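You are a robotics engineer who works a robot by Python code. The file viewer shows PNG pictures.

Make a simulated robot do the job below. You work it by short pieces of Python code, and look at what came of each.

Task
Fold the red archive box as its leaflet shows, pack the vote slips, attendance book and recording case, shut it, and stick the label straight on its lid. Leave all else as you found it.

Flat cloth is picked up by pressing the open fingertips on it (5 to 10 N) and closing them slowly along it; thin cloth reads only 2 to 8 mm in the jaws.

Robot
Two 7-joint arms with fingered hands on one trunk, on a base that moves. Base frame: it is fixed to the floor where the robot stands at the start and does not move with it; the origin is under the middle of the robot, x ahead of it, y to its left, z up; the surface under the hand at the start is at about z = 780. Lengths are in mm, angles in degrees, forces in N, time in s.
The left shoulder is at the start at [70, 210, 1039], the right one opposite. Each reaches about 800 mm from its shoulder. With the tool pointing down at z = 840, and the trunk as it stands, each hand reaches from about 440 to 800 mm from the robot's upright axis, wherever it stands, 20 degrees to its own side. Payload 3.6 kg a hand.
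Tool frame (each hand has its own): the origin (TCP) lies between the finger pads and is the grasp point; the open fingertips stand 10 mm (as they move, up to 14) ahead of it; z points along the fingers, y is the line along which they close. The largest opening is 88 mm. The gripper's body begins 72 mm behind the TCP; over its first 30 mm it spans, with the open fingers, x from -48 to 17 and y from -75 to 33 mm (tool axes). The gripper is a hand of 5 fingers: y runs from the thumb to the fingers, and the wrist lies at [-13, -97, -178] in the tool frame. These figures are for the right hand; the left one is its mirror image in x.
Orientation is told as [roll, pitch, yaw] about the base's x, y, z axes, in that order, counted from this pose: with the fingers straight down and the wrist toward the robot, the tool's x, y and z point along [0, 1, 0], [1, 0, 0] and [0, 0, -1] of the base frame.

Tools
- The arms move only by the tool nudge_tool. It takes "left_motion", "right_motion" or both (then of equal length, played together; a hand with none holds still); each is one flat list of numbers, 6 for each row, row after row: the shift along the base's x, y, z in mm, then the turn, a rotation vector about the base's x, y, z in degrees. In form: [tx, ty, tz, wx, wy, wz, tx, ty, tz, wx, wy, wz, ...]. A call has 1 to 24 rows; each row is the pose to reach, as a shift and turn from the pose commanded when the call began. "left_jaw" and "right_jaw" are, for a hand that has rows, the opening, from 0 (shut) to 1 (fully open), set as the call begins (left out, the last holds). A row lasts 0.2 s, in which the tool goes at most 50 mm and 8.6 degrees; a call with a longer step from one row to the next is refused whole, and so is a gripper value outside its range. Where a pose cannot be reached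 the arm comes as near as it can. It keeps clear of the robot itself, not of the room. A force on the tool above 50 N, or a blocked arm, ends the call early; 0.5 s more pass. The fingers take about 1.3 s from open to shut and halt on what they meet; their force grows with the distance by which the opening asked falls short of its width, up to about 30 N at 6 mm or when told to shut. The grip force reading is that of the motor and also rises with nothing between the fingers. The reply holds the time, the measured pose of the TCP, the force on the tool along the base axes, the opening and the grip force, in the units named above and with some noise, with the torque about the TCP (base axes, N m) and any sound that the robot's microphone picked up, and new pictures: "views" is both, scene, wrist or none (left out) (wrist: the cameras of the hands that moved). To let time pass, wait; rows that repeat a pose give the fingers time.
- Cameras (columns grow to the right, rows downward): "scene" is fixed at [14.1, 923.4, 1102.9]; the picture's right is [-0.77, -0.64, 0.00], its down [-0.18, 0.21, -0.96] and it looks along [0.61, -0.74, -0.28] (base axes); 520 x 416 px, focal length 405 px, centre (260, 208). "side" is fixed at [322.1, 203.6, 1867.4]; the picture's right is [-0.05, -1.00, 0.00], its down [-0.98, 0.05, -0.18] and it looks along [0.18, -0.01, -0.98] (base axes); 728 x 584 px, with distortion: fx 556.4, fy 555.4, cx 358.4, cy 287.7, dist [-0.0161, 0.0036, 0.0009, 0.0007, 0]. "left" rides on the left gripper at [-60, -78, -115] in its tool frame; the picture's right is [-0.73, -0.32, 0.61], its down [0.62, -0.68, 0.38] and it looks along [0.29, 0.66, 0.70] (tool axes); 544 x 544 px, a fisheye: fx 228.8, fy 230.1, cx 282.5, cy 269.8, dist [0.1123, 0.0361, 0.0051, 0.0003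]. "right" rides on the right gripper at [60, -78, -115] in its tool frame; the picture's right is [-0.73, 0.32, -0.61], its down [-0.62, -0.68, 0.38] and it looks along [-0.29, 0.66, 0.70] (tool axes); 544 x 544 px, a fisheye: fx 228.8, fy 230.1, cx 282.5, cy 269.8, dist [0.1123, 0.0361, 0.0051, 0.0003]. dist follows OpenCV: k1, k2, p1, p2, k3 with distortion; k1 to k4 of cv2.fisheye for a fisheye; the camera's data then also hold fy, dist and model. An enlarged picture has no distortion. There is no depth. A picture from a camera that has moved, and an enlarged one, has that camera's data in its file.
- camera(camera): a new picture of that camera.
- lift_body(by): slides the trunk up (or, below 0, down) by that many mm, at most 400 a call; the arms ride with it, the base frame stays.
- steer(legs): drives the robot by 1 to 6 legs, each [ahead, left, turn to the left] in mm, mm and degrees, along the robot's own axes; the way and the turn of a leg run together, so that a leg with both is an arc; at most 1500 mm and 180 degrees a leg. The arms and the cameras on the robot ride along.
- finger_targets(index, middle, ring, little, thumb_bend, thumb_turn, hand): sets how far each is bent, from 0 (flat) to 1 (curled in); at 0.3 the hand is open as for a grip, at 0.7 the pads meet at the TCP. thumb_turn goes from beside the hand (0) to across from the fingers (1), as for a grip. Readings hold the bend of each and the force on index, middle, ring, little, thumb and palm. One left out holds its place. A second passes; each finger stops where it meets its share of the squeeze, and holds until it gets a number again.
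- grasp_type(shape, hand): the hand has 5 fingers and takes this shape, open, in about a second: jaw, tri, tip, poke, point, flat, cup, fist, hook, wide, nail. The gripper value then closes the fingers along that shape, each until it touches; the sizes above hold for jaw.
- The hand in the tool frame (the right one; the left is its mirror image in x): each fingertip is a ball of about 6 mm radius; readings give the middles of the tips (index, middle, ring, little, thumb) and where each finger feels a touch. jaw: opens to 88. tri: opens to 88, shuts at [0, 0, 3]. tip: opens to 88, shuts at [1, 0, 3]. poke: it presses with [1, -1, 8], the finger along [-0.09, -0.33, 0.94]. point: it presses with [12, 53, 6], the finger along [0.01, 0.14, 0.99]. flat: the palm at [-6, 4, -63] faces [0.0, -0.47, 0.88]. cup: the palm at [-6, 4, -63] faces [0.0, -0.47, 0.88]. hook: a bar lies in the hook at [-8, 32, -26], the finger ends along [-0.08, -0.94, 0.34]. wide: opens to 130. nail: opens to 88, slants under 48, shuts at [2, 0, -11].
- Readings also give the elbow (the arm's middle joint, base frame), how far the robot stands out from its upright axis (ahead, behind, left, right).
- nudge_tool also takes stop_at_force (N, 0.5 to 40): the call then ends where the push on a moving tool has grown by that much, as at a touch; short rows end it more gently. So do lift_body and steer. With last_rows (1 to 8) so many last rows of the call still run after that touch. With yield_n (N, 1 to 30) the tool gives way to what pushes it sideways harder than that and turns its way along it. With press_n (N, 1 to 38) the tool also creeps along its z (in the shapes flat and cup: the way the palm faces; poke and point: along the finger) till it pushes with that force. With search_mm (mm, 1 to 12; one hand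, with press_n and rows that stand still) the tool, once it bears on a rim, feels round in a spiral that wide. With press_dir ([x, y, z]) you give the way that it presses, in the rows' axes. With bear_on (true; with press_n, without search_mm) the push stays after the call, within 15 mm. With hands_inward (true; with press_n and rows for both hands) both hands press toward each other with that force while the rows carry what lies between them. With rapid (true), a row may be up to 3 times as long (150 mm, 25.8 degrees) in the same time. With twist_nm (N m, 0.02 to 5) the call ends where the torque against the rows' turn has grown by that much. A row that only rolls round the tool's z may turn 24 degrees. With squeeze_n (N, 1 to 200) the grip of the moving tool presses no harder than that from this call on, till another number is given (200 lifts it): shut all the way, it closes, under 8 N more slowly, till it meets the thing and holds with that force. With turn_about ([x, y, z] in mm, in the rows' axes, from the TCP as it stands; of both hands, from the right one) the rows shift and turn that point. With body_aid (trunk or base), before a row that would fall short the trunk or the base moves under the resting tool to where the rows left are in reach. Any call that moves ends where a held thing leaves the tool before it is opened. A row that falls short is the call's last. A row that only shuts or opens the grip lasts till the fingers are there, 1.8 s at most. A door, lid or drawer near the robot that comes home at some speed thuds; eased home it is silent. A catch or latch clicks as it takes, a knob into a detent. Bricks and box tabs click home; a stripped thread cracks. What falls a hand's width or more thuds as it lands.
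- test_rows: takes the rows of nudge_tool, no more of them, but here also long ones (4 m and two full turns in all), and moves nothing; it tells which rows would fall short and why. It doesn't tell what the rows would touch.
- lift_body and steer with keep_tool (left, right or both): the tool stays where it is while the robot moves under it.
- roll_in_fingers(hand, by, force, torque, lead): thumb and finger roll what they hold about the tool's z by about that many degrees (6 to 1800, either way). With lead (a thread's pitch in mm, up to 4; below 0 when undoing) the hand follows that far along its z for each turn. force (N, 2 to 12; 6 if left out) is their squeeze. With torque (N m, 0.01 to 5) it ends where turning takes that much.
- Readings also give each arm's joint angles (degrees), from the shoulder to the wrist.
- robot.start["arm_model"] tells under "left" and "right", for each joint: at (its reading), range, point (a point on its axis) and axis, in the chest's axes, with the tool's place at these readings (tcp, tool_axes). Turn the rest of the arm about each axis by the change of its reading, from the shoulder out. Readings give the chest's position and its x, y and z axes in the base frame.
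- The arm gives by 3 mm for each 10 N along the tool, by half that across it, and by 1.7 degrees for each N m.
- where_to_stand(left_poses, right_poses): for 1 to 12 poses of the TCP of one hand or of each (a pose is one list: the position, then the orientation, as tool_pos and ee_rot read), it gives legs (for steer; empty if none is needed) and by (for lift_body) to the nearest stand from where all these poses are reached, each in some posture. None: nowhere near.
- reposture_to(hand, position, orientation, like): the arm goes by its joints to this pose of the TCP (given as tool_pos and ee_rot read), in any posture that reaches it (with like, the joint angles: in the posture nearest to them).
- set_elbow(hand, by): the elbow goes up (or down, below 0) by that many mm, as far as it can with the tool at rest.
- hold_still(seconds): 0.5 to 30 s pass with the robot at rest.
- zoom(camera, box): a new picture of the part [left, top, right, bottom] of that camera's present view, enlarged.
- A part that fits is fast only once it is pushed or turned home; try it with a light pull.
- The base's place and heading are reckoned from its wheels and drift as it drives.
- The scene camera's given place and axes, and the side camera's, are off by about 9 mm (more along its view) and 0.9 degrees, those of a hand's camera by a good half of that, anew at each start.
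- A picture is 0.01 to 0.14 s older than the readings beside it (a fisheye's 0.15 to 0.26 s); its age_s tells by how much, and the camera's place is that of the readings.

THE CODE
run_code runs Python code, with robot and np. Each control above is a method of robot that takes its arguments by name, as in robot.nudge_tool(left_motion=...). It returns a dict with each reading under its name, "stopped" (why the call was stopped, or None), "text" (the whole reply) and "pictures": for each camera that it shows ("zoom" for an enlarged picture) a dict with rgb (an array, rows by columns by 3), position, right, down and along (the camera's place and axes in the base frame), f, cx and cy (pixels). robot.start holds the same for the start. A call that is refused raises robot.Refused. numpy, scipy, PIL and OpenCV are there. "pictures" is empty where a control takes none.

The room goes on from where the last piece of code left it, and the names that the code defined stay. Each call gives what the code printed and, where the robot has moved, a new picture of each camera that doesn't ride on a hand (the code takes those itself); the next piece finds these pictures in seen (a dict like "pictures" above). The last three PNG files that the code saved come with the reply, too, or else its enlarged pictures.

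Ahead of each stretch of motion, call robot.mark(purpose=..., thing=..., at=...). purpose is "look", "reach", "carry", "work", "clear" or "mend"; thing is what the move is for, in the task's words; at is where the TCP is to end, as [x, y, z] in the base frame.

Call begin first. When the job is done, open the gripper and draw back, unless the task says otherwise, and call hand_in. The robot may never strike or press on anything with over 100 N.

Request:
begin()

```text
The code runs in /workdir/runs/start0.
clock: 0.0
left_tool_pos: [435.2, 328.6, 991.0]
left_ee_rot: [-0.1, 0.1, 0.0]
left_ft_force: [0.1, -1.0, 0.3]
left_torque: [-0.02, -0.01, 0.01]
left_gripper_width: 87.6
left_finger_force: 0.1
left_shape: jaw
left_bend: [0.3, 0.3, 0.3, 0.3, 0.3, 0.97]
left_finger forces: [0.1, 0.0, 0.0, 0.1, 0.0, 0.0]
left_fingertips: [[-5.5, 48.9, 2.4], [9.4, 49.8, 3.3], [23.0, 50.1, 0.0], [35.8, 47.0, -15.8], [0.1, -50.3, 1.4]]
left_joint angles: [3.2, 107.4, 14.6, 126.1, 90.1, -65.2, 43.4]
left_elbow: [94.9, 500.3, 1138.7]
right_tool_pos: [568.9, 11.6, 927.1]
right_ee_rot: [-0.1, 0.1, 0.0]
right_ft_force: [-0.1, -0.2, 0.0]
right_torque: [0.05, -0.02, 0.01]
right_gripper_width: 87.2
right_finger_force: 0.0
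right_shape: jaw
right_bend: [0.3, 0.3, 0.3, 0.3, 0.3, 0.97]
right_finger forces: [0.0, 0.0, 0.0, 0.0, 0.1, 0.0]
right_fingertips: [[5.0, 48.7, 2.1], [-8.3, 50.3, 2.7], [-22.9, 49.9, -0.1], [-36.2, 47.6, -15.8], [-0.2, -49.6, 1.5]]
right_joint angles: [101.9, 17.8, -93.1, 92.9, -114.8, 80.9, -102.3]
right_elbow: [365.7, -279.3, 1100.9]
trunk travel left (down, up): [-575.0, 365.0]
robot x, y, heading: [-1.7, -1.9, 0.1]
stands out: [632.0, 267.0, 578.0, 334.0]
chest position: [1.9, 1.5, 1038.7]
chest axes: [[1.0, 0.0, -0.0025], [0.0, 1.0, -0.0013], [0.0025, 0.0013, 1.0]]
at 0 s; pictures: scene, side
```

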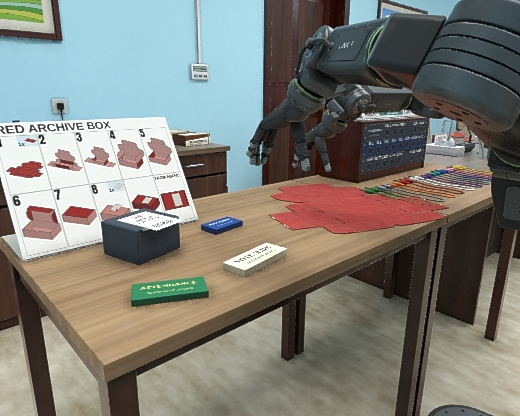

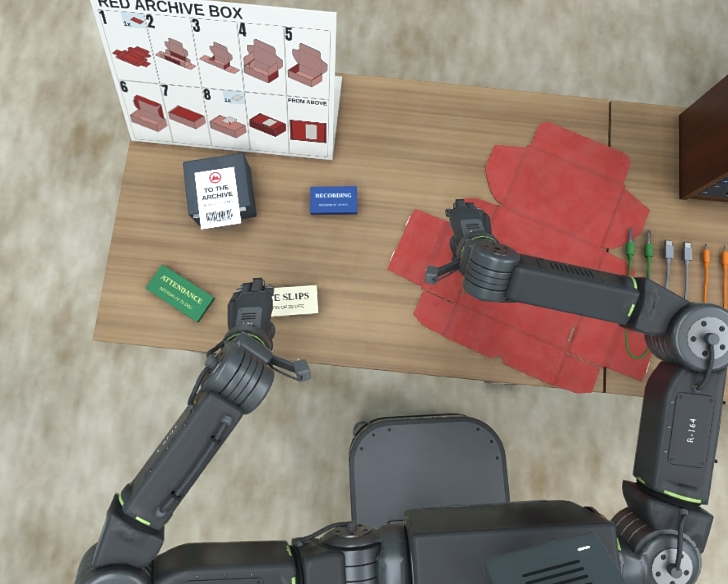

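```python
import os, time
from PIL import Image
print(os.getcwd())
print(robot.start.keys())
print(robot.start["arm_model"])
def save(p,name,scale=1):
    im=Image.fromarray(p["rgb"] if isinstance(p,dict) else p)
    if scale!=1: im=im.resize((int(im.width*scale),int(im.height*scale)),Image.LANCZOS)
    im.save(name)
r=robot.zoom(camera="side",box=[85,0,345,170]); save(r["pictures"]["zoom"],"a.png"); print(r["text"])
r=robot.zoom(camera="scene",box=[0,110,210,270]); save(r["pictures"]["zoom"],"b.png")
r=robot.zoom(camera="side",box=[370,100,680,410]); save(r["pictures"]["zoom"],"c.png")
print({k:v for k,v in r["pictures"]["zoom"].items() if k!="rgb"}, r["pictures"]["zoom"]["rgb"].shape)
```

```text
/workdir/runs/start0
dict_keys(['stopped', 'text', 'clock', 'left_tool_pos', 'left_ee_rot', 'left_ft_force', 'left_torque', 'left_gripper_width', 'left_finger_force', 'left_shape', 'left_bend', 'left_finger forces', 'left_fingertips', 'left_joint angles', 'left_elbow', 'right_tool_pos', 'right_ee_rot', 'right_ft_force', 'right_torque', 'right_gripper_width', 'right_finger_force', 'right_shape', 'right_bend', 'right_finger forces', 'right_fingertips', 'right_joint angles', 'right_elbow', 'trunk travel left (down, up)', 'robot x, y, heading', 'stands out', 'chest position', 'chest axes', 'pictures', 'arm_model'])
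{'left': {'at': [3.22, 107.43, 14.64, 126.11, 90.09, -65.17, 43.41], 'range': [[-66.0, 170.0], [-23.0, 147.0], [-147.0, 147.0], [2.0, 144.0], [-164.0, 164.0], [-81.0, 81.0], [-172.0, 172.0]], 'point': [[67.4, 141.0, 0.5], [67.4, 209.0, 0.6], [65.8, 296.7, 28.2], [89.7, 499.3, 101.3], [178.2, 462.3, 119.4], [332.5, 338.8, 132.0], [365.8, 338.9, 88.2]], 'axis': [[0.0, -1.0, -0.0013], [0.9983, -0.0001, 0.0587], [0.0176, -0.9537, -0.3002], [0.3066, 0.291, -0.9063], [-0.7792, 0.6236, -0.0634], [-0.5471, -0.726, -0.4165], [-0.6047, -0.0012, 0.7964]], 'slides': [False, False, False, False, False, False, False], 'tcp': [430.1, 326.5, -45.5], 'tool_axes': [[-0.0003, 1.0, 0.0013], [1.0, 0.0003, 0.0037], [0.0037, 0.0013, -1.0]]}, 'right': {'at': [101.85, 17.84, -93.06, 92.92, -114.8, 80.9, -102.25], 'range': [[-66.0, 170.0], [-23.0, 147.0], [-147.0, 147.0], [2.0, 144.0], [-164.0, 164.0], [-81.0, 81.0], [-172.0, 172.0]], 'point': [[67.4, -143.7, 0.1], [67.4, -211.6, 0.0], [153.1, -239.8, 18.2], [362.1, -278.0, 61.0], [414.1, -195.6, 67.0], [466.0, -4.5, 67.5], [499.3, -4.4, 23.7]], 'axis': [[0.0, -1.0, -0.0013], [0.2078, 0.0012, -0.9782], [0.9311, -0.3066, 0.1974], [-0.1915, 0.0496, 0.9802], [0.2625, 0.9649, 0.0025], [-0.7782, 0.2132, -0.5907], [0.6048, 0.0013, -0.7963]], 'slides': [False, False, False, False, False, False, False], 'tcp': [563.6, 8.4, -110.0], 'tool_axes': [[0.0, 1.0, 0.0017], [1.0, 0.0, 0.0038], [0.0038, 0.0017, -1.0]]}}
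2.77 times; it has an f, cx and cy of its own
{'position': array([ 322.1,  203.6, 1867.4]), 'right': array([-0.0534, -0.9986,  0.    ]), 'down': array([-0.9815,  0.0524, -0.1843]), 'along': array([ 0.1841, -0.0098, -0.9829]), 'f': 1035.2, 'cx': 52.2, 'cy': 352.4, 'age_s': 0.089} (581, 728, 3)
at 0 s; pictures: a.png, b.png, c.png
```

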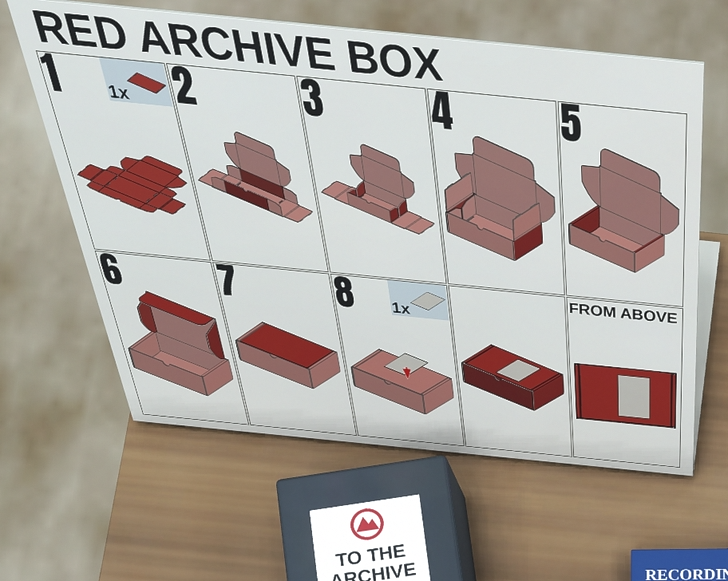

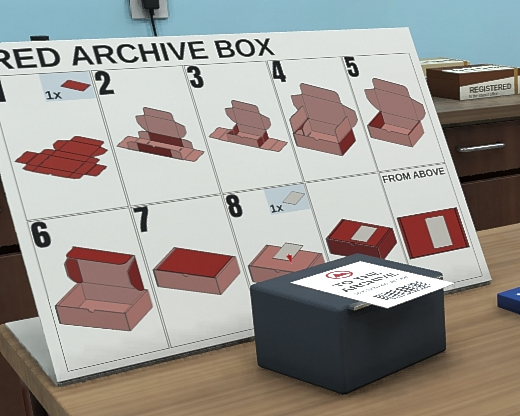

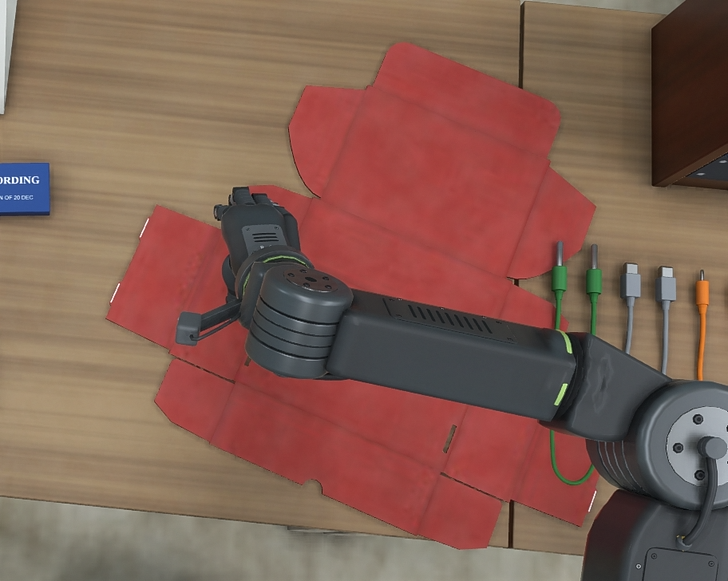

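```python
r=robot.zoom(camera="side",box=[105,15,225,105]); save(r["pictures"]["zoom"],"a.png",1.5)
r=robot.zoom(camera="side",box=[215,20,335,110]); save(r["pictures"]["zoom"],"b.png",1.5)
r=robot.zoom(camera="side",box=[115,70,235,160]); save(r["pictures"]["zoom"],"c.png",1.5)
```

```text
at 0 s; pictures: a.png, b.png, c.png
```

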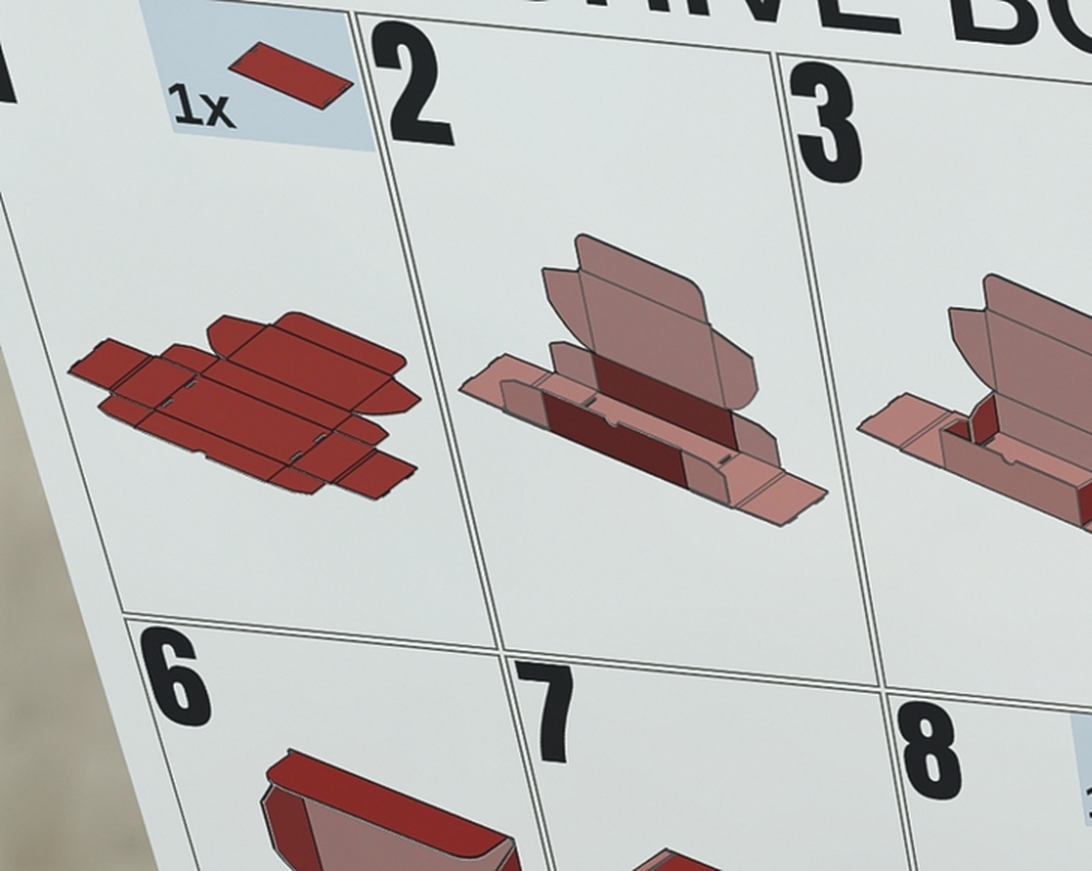

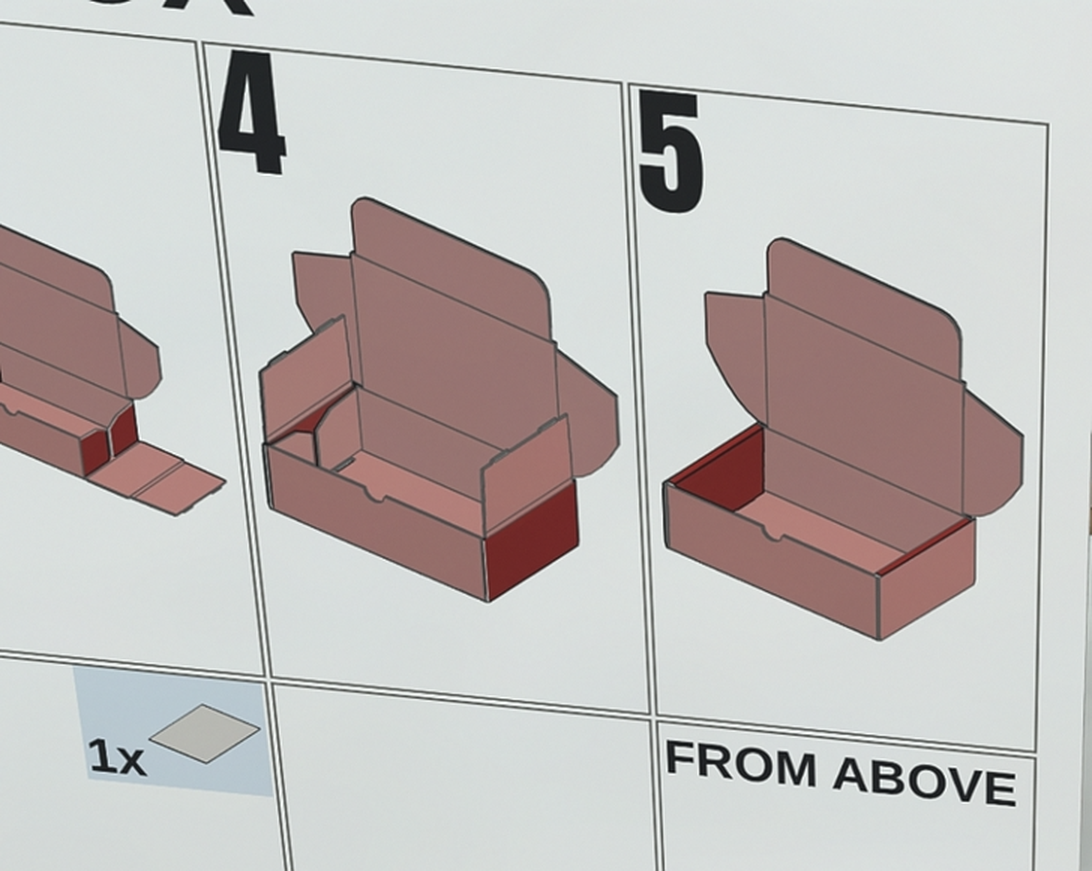

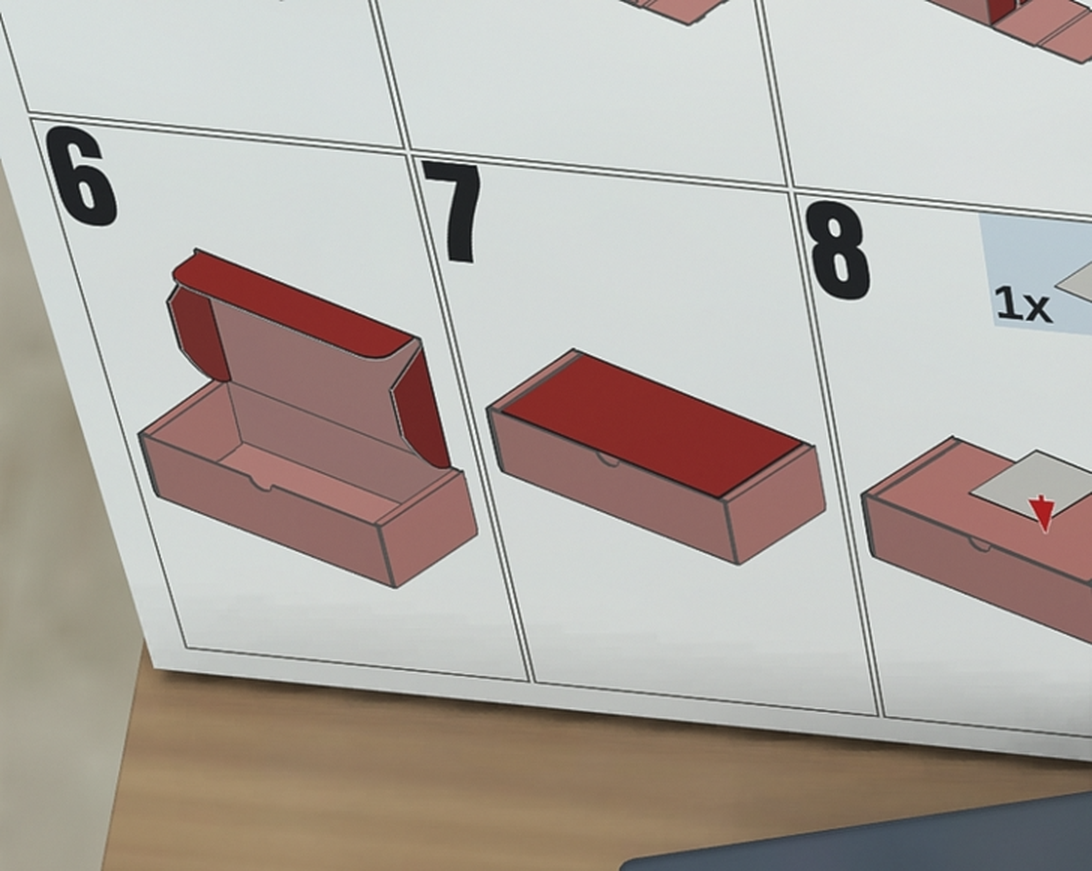

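```python
r=robot.zoom(camera="side",box=[225,80,335,165]); save(r["pictures"]["zoom"],"a.png",1.5)
r=robot.zoom(camera="scene",box=[255,130,465,270]); save(r["pictures"]["zoom"],"b.png",2)
r=robot.zoom(camera="side",box=[560,200,728,400]); save(r["pictures"]["zoom"],"c.png",1.5)
```

```text
at 0 s; pictures: a.png, b.png, c.png
```

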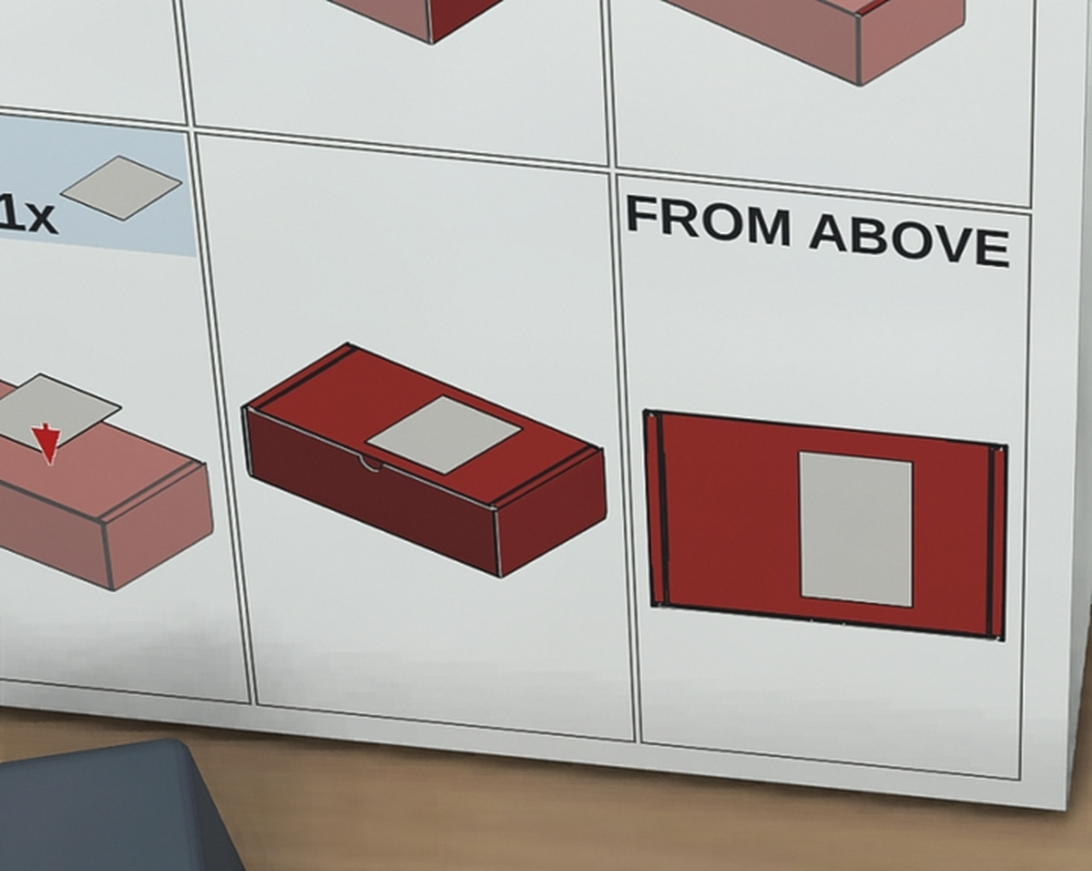

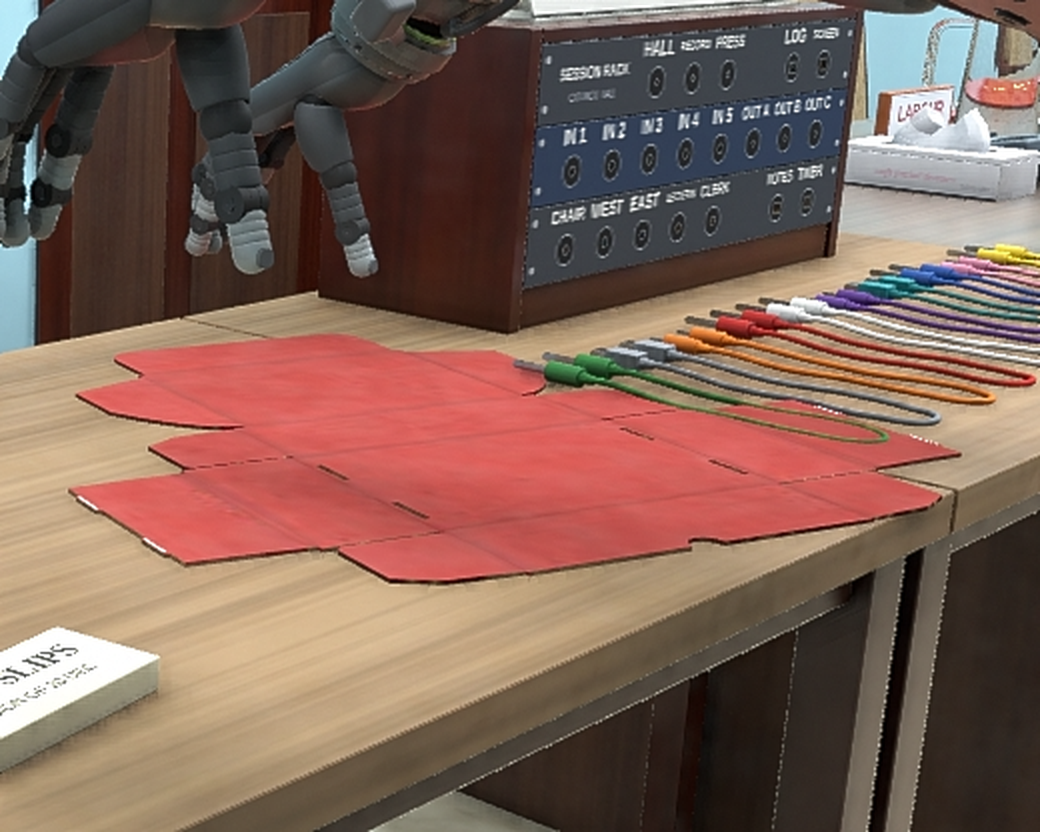

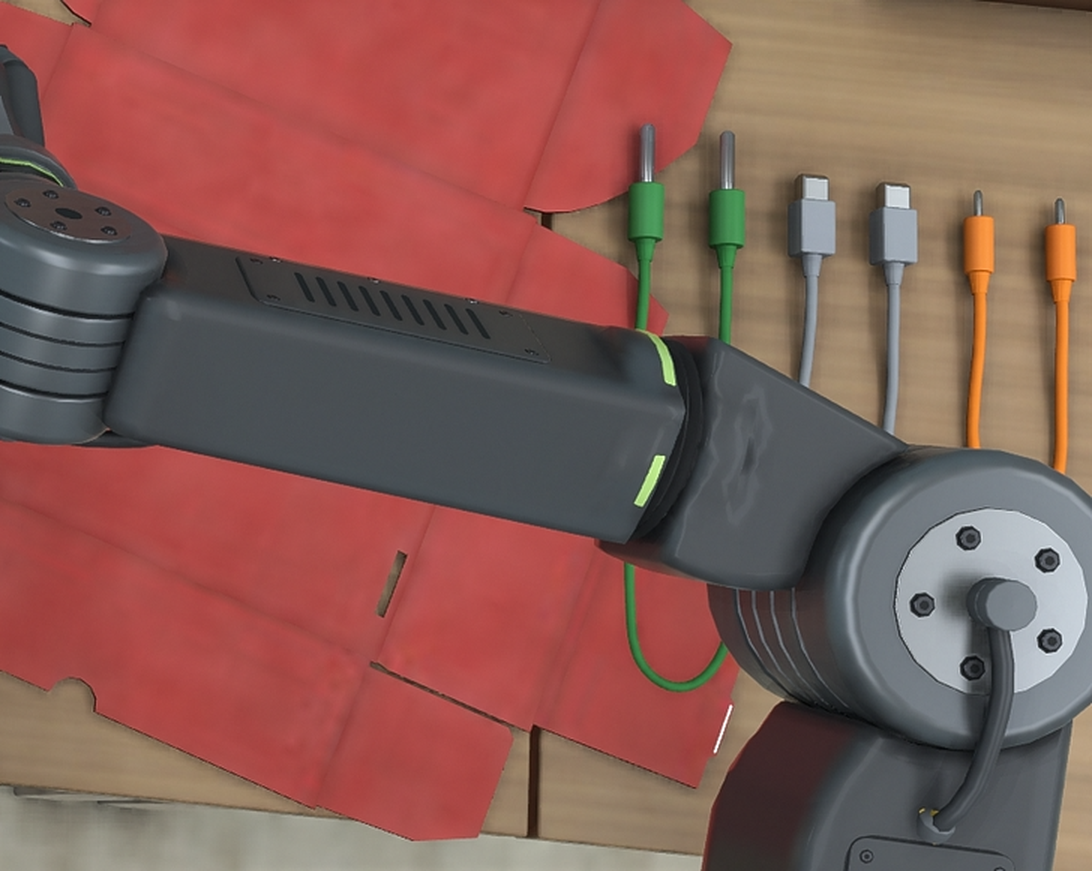

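```python
r=robot.camera(camera="right"); pr0=r["pictures"]["right"]; save(pr0,"a.png",2); print({k:v for k,v in pr0.items() if k!="rgb"})
r=robot.camera(camera="left"); pl0=r["pictures"]["left"]; save(pl0,"b.png",2); print({k:v for k,v in pl0.items() if k!="rgb"})
r=robot.zoom(camera="scene",box=[350,165,460,235]); save(r["pictures"]["zoom"],"c.png",2)
print({k:v for k,v in robot.start["pictures"]["side"].items() if k!="rgb"})
```

```text
{'position': array([ 491.5,   70.3, 1041.3]), 'right': array([ 0.3231, -0.7259,  0.6072]), 'down': array([-0.6822, -0.6233, -0.3822]), 'along': array([ 0.6559, -0.2908, -0.6966]), 'f': 228.8, 'cx': 282.5, 'cy': 269.8, 'fy': 230.1, 'dist': array([0.1123, 0.0361, 0.0051, 0.0003]), 'model': 'fisheye', 'age_s': 0.246}
{'position': array([ 357.8,  268.8, 1105.4]), 'right': array([-0.3236, -0.7265, -0.6061]), 'down': array([-0.6818,  0.6232, -0.3831]), 'along': array([ 0.6561,  0.2893, -0.697 ]), 'f': 228.8, 'cx': 282.5, 'cy': 269.8, 'fy': 230.1, 'dist': array([0.1123, 0.0361, 0.0051, 0.0003]), 'model': 'fisheye', 'age_s': 0.207}
{'position': array([ 322.1,  203.6, 1867.4]), 'right': array([-0.0534, -0.9986,  0.    ]), 'down': array([-0.9815,  0.0524, -0.1843]), 'along': array([ 0.1841, -0.0098, -0.9829]), 'f': 556.4, 'cx': 358.4, 'cy': 287.7, 'fy': 555.4, 'dist': array([-0.0161,  0.0036,  0.0009,  0.0007,  0.    ]), 'model': 'radial', 'age_s': 0.089}
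at 0 s; pictures: a.png, b.png, c.png
```

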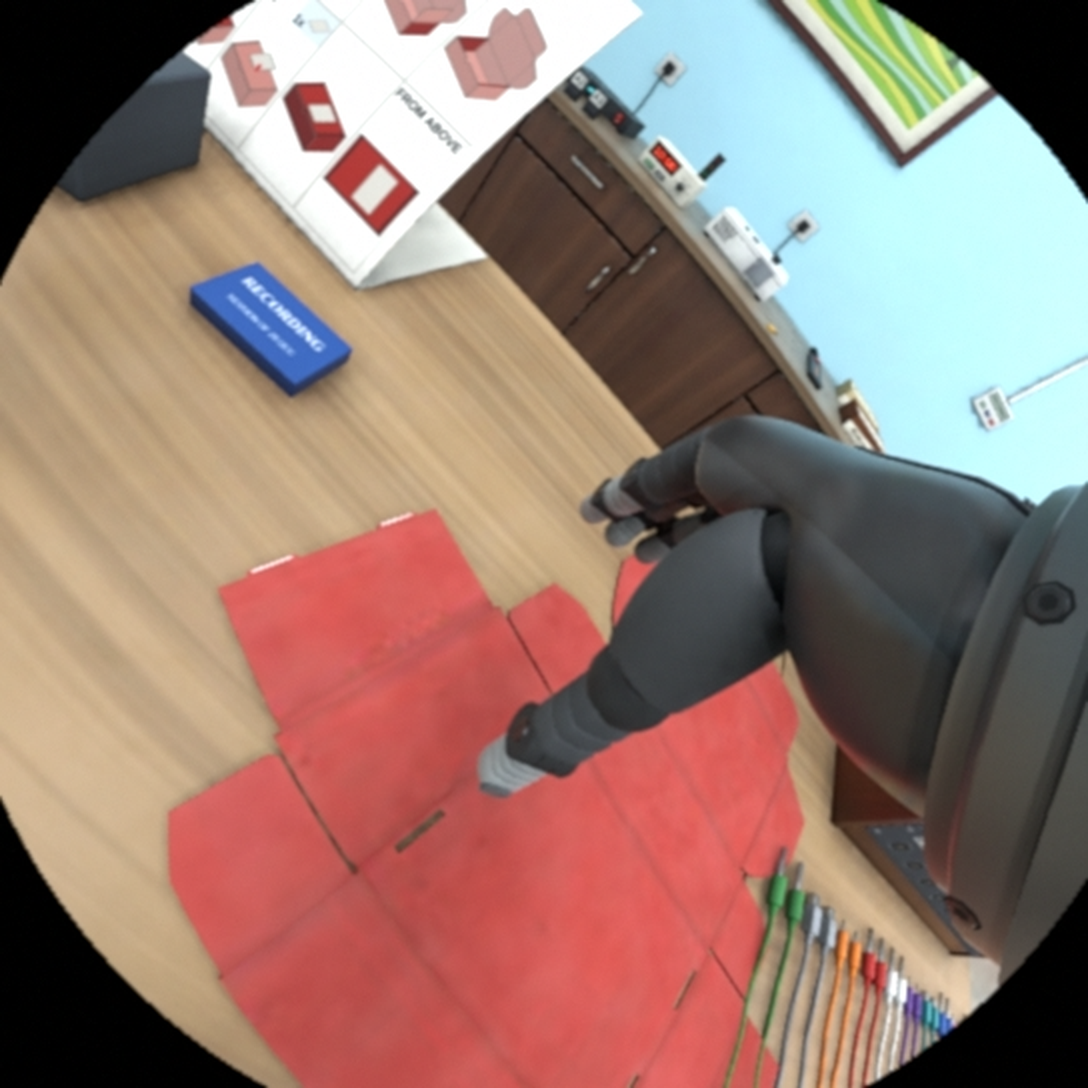

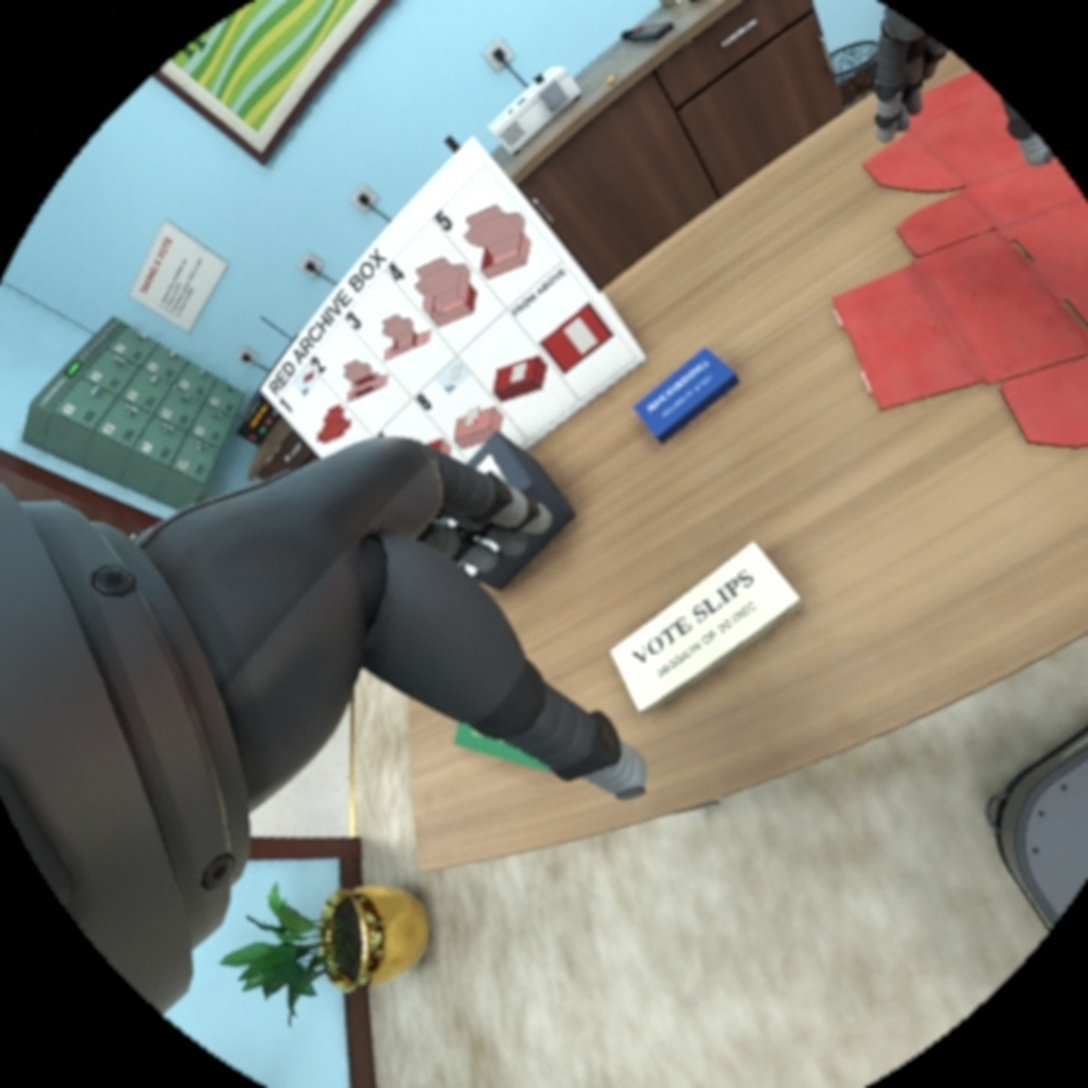

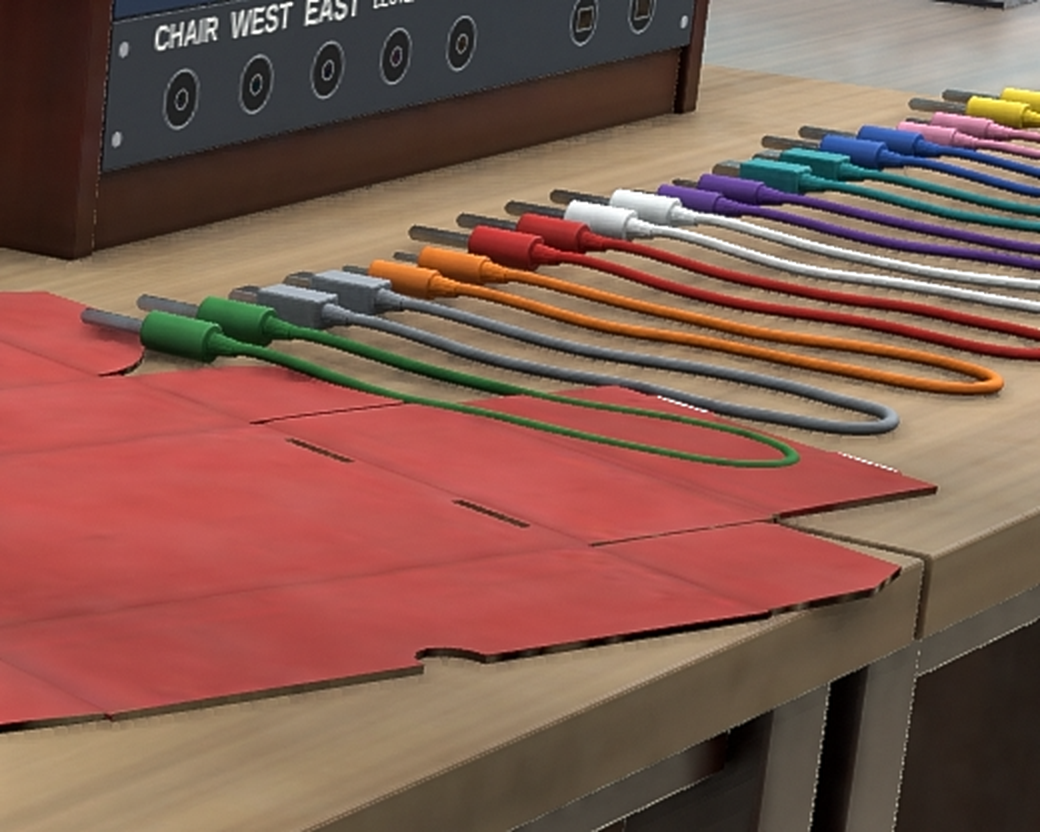

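```python
import cv2
from scipy.spatial.transform import Rotation as Rot, Slerp
from PIL import ImageDraw
np.set_printoptions(precision=1,suppress=True,linewidth=160)
def CM(c): return np.array([c["right"],c["down"],c["along"]],float)
def project(c,P):
    P=np.asarray(P,float); sh=P.shape[:-1]; P=P.reshape(-1,3)
    q=(P-np.array(c["position"]))@CM(c).T
    f=c["f"]; fy=c.get("fy",f); m=c.get("model")
    if m=="fisheye":
        k=c["dist"]; rr=np.hypot(q[:,0],q[:,1])+1e-9; th=np.arctan2(rr,q[:,2])
        td=th*(1+k[0]*th**2+k[1]*th**4+k[2]*th**6+k[3]*th**8)
        x=q[:,0]/rr*td; y=q[:,1]/rr*td
    else:
        x=q[:,0]/q[:,2]; y=q[:,1]/q[:,2]
        if m=="radial":
            k1,k2,p1,p2,k3=c["dist"]; r2=x*x+y*y; s=1+k1*r2+k2*r2**2+k3*r2**3
            x,y=x*s+2*p1*x*y+p2*(r2+2*x*x), y*s+p1*(r2+2*y*y)+2*p2*x*y
    return np.stack([f*x+c["cx"],fy*y+c["cy"]],-1).reshape(sh+(2,))
def ray(c,uv):
    f=c["f"]; fy=c.get("fy",f); m=c.get("model")
    x=(uv[0]-c["cx"])/f; y=(uv[1]-c["cy"])/fy
    if m=="fisheye":
        k=c["dist"]; td=np.hypot(x,y); th=td
        for i in range(30):
            g=th*(1+k[0]*th**2+k[1]*th**4+k[2]*th**6+k[3]*th**8)-td
            th-=g/(1+3*k[0]*th**2+5*k[1]*th**4+7*k[2]*th**6+9*k[3]*th**8)
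        d=np.array([np.sin(th)*x/td,np.sin(th)*y/td,np.cos(th)])
    else:
        if m=="radial":
            k1,k2,p1,p2,k3=c["dist"]; x0,y0=x,y
            for i in range(20):
                r2=x*x+y*y; s=1+k1*r2+k2*r2**2+k3*r2**3
                x,y=(x0-2*p1*x*y-p2*(r2+2*x*x))/s,(y0-p1*(r2+2*y*y)-2*p2*x*y)/s
        d=np.array([x,y,1.0])
    d=d@CM(c); return d/np.linalg.norm(d)
def hit(c,uv,z):
    d=ray(c,uv); p=np.array(c["position"],float); return p+d*(z-p[2])/d[2]
def triang(obs):
    A=np.zeros((3,3)); b=np.zeros(3)
    for c,uv in obs:
        d=ray(c,uv); M=np.eye(3)-np.outer(d,d); A+=M; b+=M@np.array(c["position"])
    return np.linalg.solve(A,b)
def ortho(c,x0,x1,y0,y1,z,s=2.0,grid=50):
    # picture: up=+x, left=+y
    xs=np.arange(x1,x0,-1/s); ys=np.arange(y1,y0,-1/s)
    X,Y=np.meshgrid(xs,ys,indexing="ij"); P=np.stack([X,Y,np.full_like(X,z)],-1)
    uv=project(c,P).astype(np.float32)
    im=cv2.remap(c["rgb"],uv[...,0],uv[...,1],cv2.INTER_CUBIC)
    im=Image.fromarray(im); d=ImageDraw.Draw(im)
    if grid:
        for x in np.arange(np.ceil(x0/grid)*grid,x1,grid):
            d.text((2,(x1-x)*s-5),str(int(x)),fill=(255,255,0))
            for y in np.arange(np.ceil(y0/grid)*grid,y1,grid):
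                u,v=(y1-y)*s,(x1-x)*s; d.line([u-3,v,u+3,v],fill=(0,255,255)); d.line([u,v-3,u,v+3],fill=(0,255,255))
        for y in np.arange(np.ceil(y0/grid)*grid,y1,grid): d.text(((y1-y)*s-8,2),str(int(y)),fill=(255,255,0))
    return im
zs0=robot.zoom(camera="side",box=[370,100,680,410])["pictures"]["zoom"]
zc0=robot.zoom(camera="scene",box=[255,130,465,270])["pictures"]["zoom"]
ortho(zs0,280,900,-450,200,783,1.8).save("a.png")
ortho(zc0,280,900,-450,200,783,1.8).save("b.png")
ortho(pr0,280,900,-450,200,783,1.8).save("c.png")
```

```text
at 0 s; pictures: a.png, b.png, c.png
```

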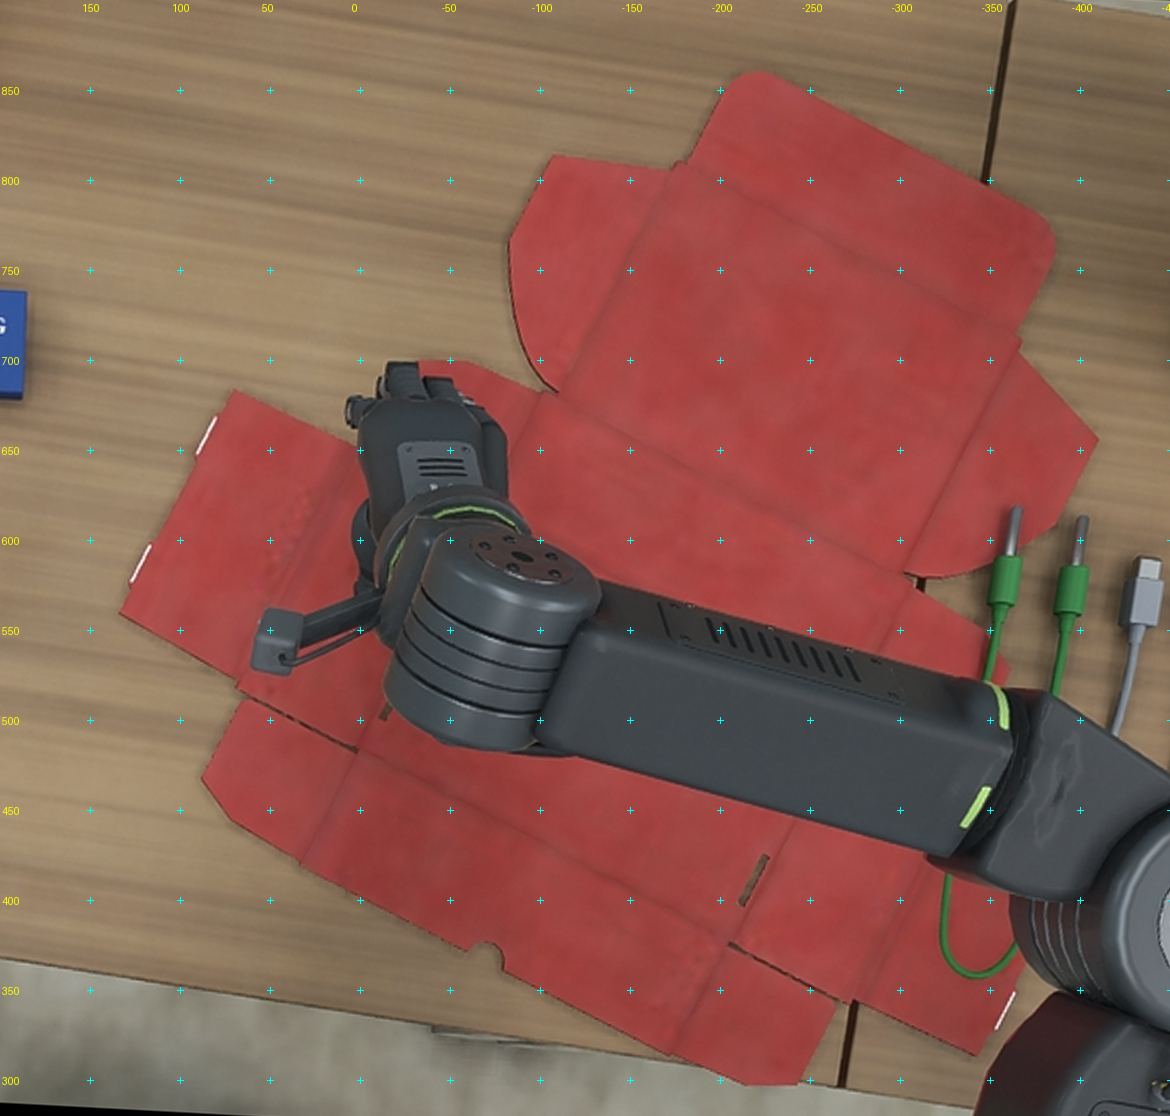

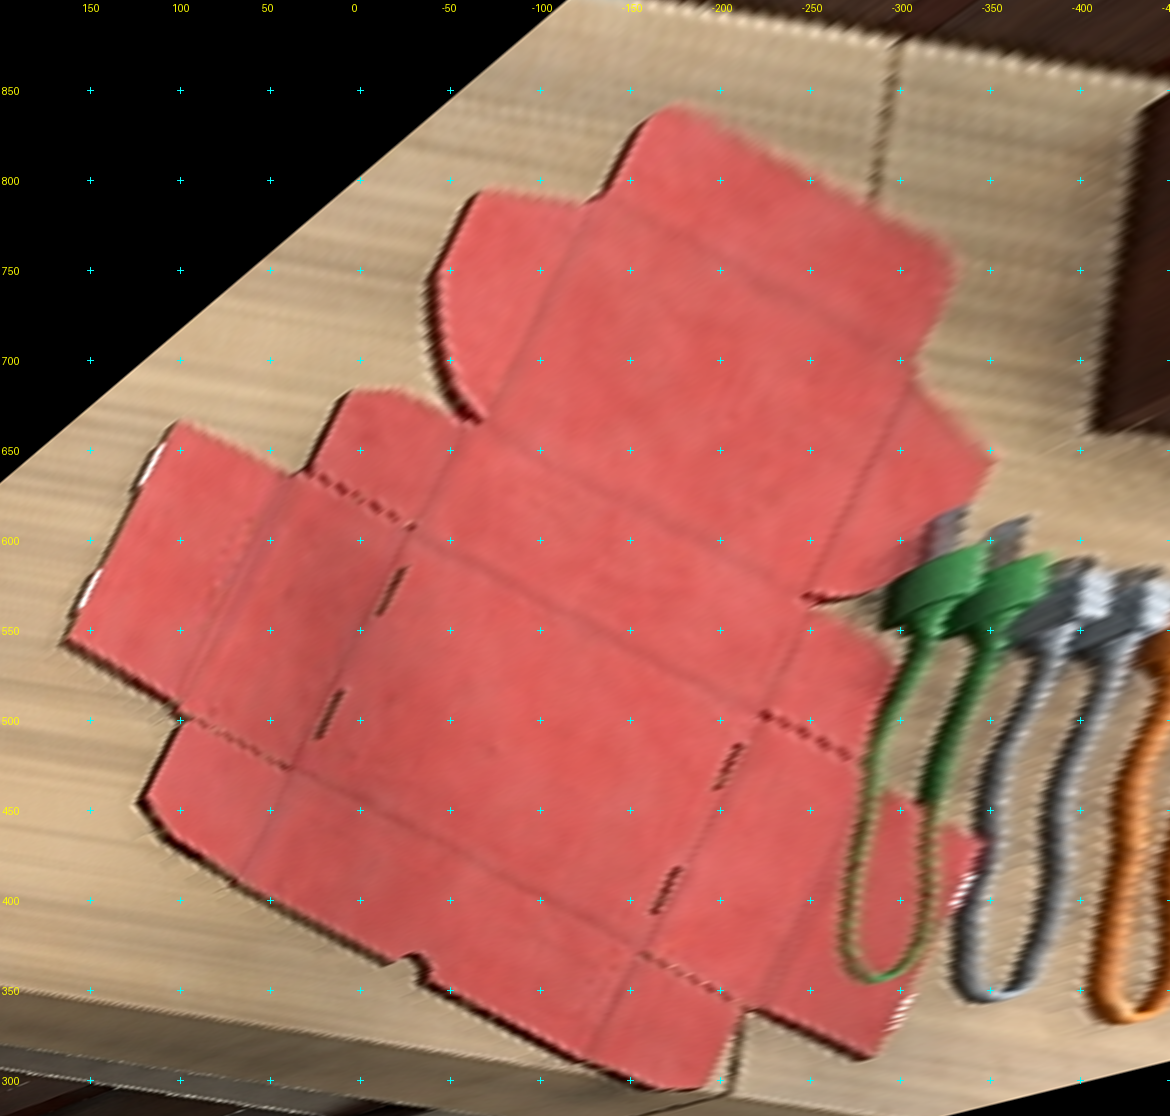

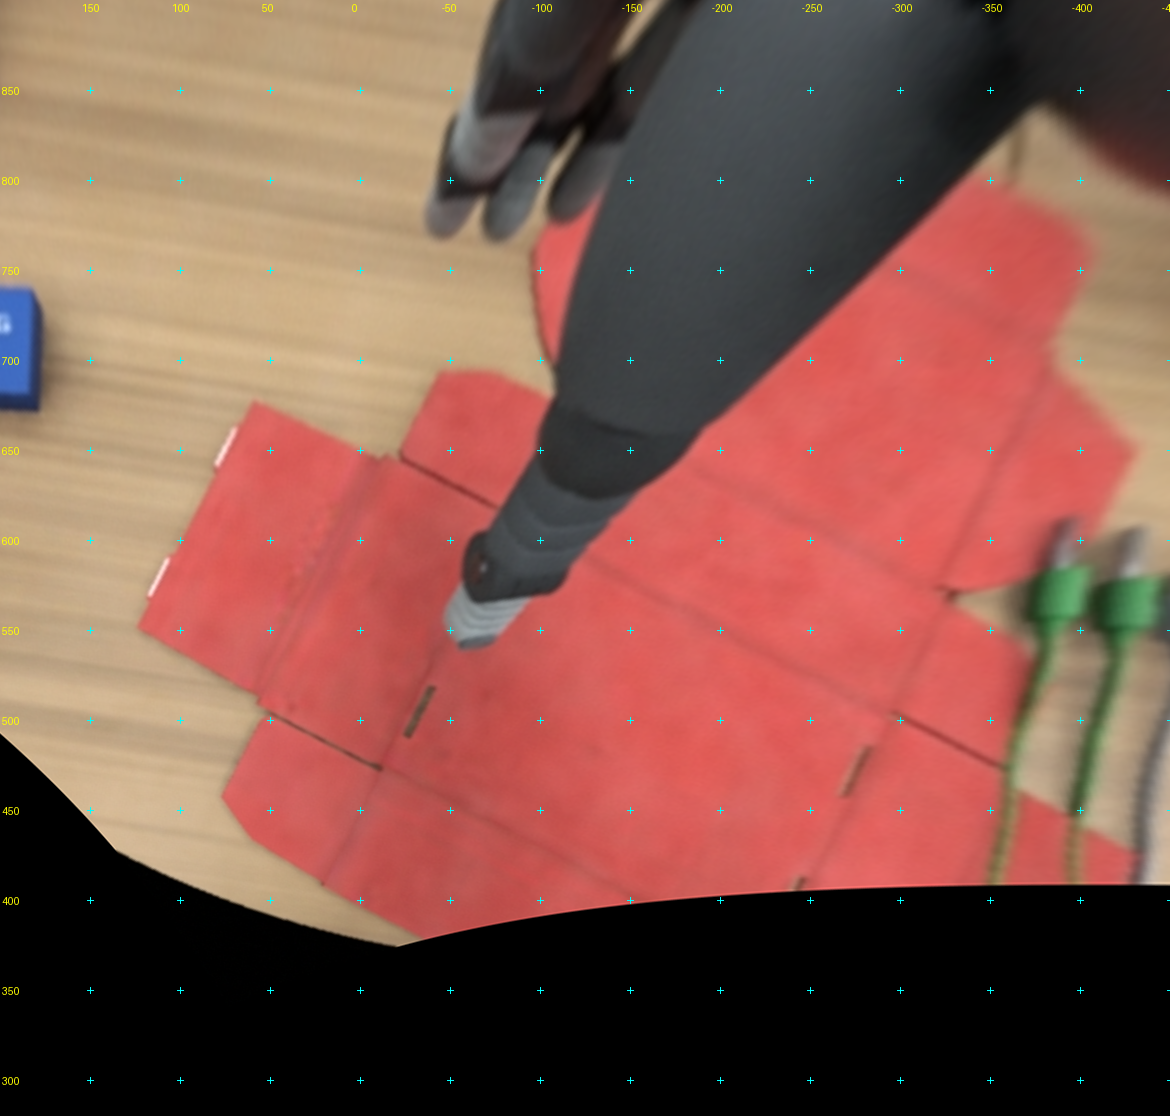

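```python
R0=np.array([[0,1,0],[1,0,0],[0,0,-1]],float).T
def rpy2R(e): return Rot.from_euler("xyz",e,degrees=True).as_matrix()@R0
def R2rpy(R): return Rot.from_matrix(R@R0.T).as_euler("xyz",degrees=True)
def pose(r,h): return np.array(r[h+"_tool_pos"],float), rpy2R(r[h+"_ee_rot"])
def tips(r,h):
    p,R=pose(r,h); return p+np.array(r[h+"_fingertips"])@R.T
S=robot.start
print(tips(S,"left"),tips(S,"right"))
def mark_pts(c,P,scale=1,rad=6,col=(255,255,0),im=None):
    if im is None:
        im=Image.fromarray(c["rgb"]); im=im.resize((int(im.width*scale),int(im.height*scale)),Image.LANCZOS)
    d=ImageDraw.Draw(im)
    for i,p in enumerate(P):
        uv=(project(c,p)+0.5)*scale-0.5; rr=rad*c["f"]/np.linalg.norm(p-c["position"])*scale
        d.ellipse([uv[0]-rr,uv[1]-rr,uv[0]+rr,uv[1]+rr],outline=col); d.text((uv[0]+rr,uv[1]),str(i),fill=col)
    return im
zt=robot.zoom(camera="scene",box=[240,110,345,190])["pictures"]["zoom"]
mark_pts(zt,np.vstack([tips(S,"left"),tips(S,"right")]),2).save("a.png")
ztr=robot.zoom(camera="right",box=[210,210,410,410])["pictures"]["zoom"]
mark_pts(ztr,tips(S,"right"),2).save("b.png")
ztl=robot.zoom(camera="left",box=[150,210,350,410])["pictures"]["zoom"]
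mark_pts(ztl,np.vstack([tips(S,"left")]),2).save("c.png")
for z in (zt,ztr,ztl): print({k:v for k,v in z.items() if k!="rgb"})
```

```text
[[ 484.1  323.1  988.5]
 [ 485.   338.   987.6]
 [ 485.3  351.6  990.9]
 [ 482.2  364.4 1006.7]
 [ 384.9  328.7  989.7]] [[617.6  16.6 924.9]
 [619.2   3.3 924.3]
 [618.8 -11.3 927.2]
 [616.5 -24.6 942.9]
 [519.3  11.4 925.7]]
{'position': array([  14.1,  923.4, 1102.9]), 'right': array([-0.8, -0.6,  0. ]), 'down': array([-0.2,  0.2, -1. ]), 'along': array([ 0.6, -0.7, -0.3]), 'f': 2006.8, 'cx': 99.0, 'cy': 495.2, 'age_s': 0.102}
{'position': array([ 491.5,   70.3, 1041.3]), 'right': array([ 0.3, -0.7,  0.6]), 'down': array([-0.7, -0.6, -0.4]), 'along': array([ 0.7, -0.3, -0.7]), 'f': 543.9, 'cx': 191.2, 'cy': 156.0, 'age_s': 0.246}
{'position': array([ 357.8,  268.8, 1105.4]), 'right': array([-0.3, -0.7, -0.6]), 'down': array([-0.7,  0.6, -0.4]), 'along': array([ 0.7,  0.3, -0.7]), 'f': 541.8, 'cx': 366.9, 'cy': 155.8, 'age_s': 0.207}
at 0 s; pictures: a.png, b.png, c.png
```

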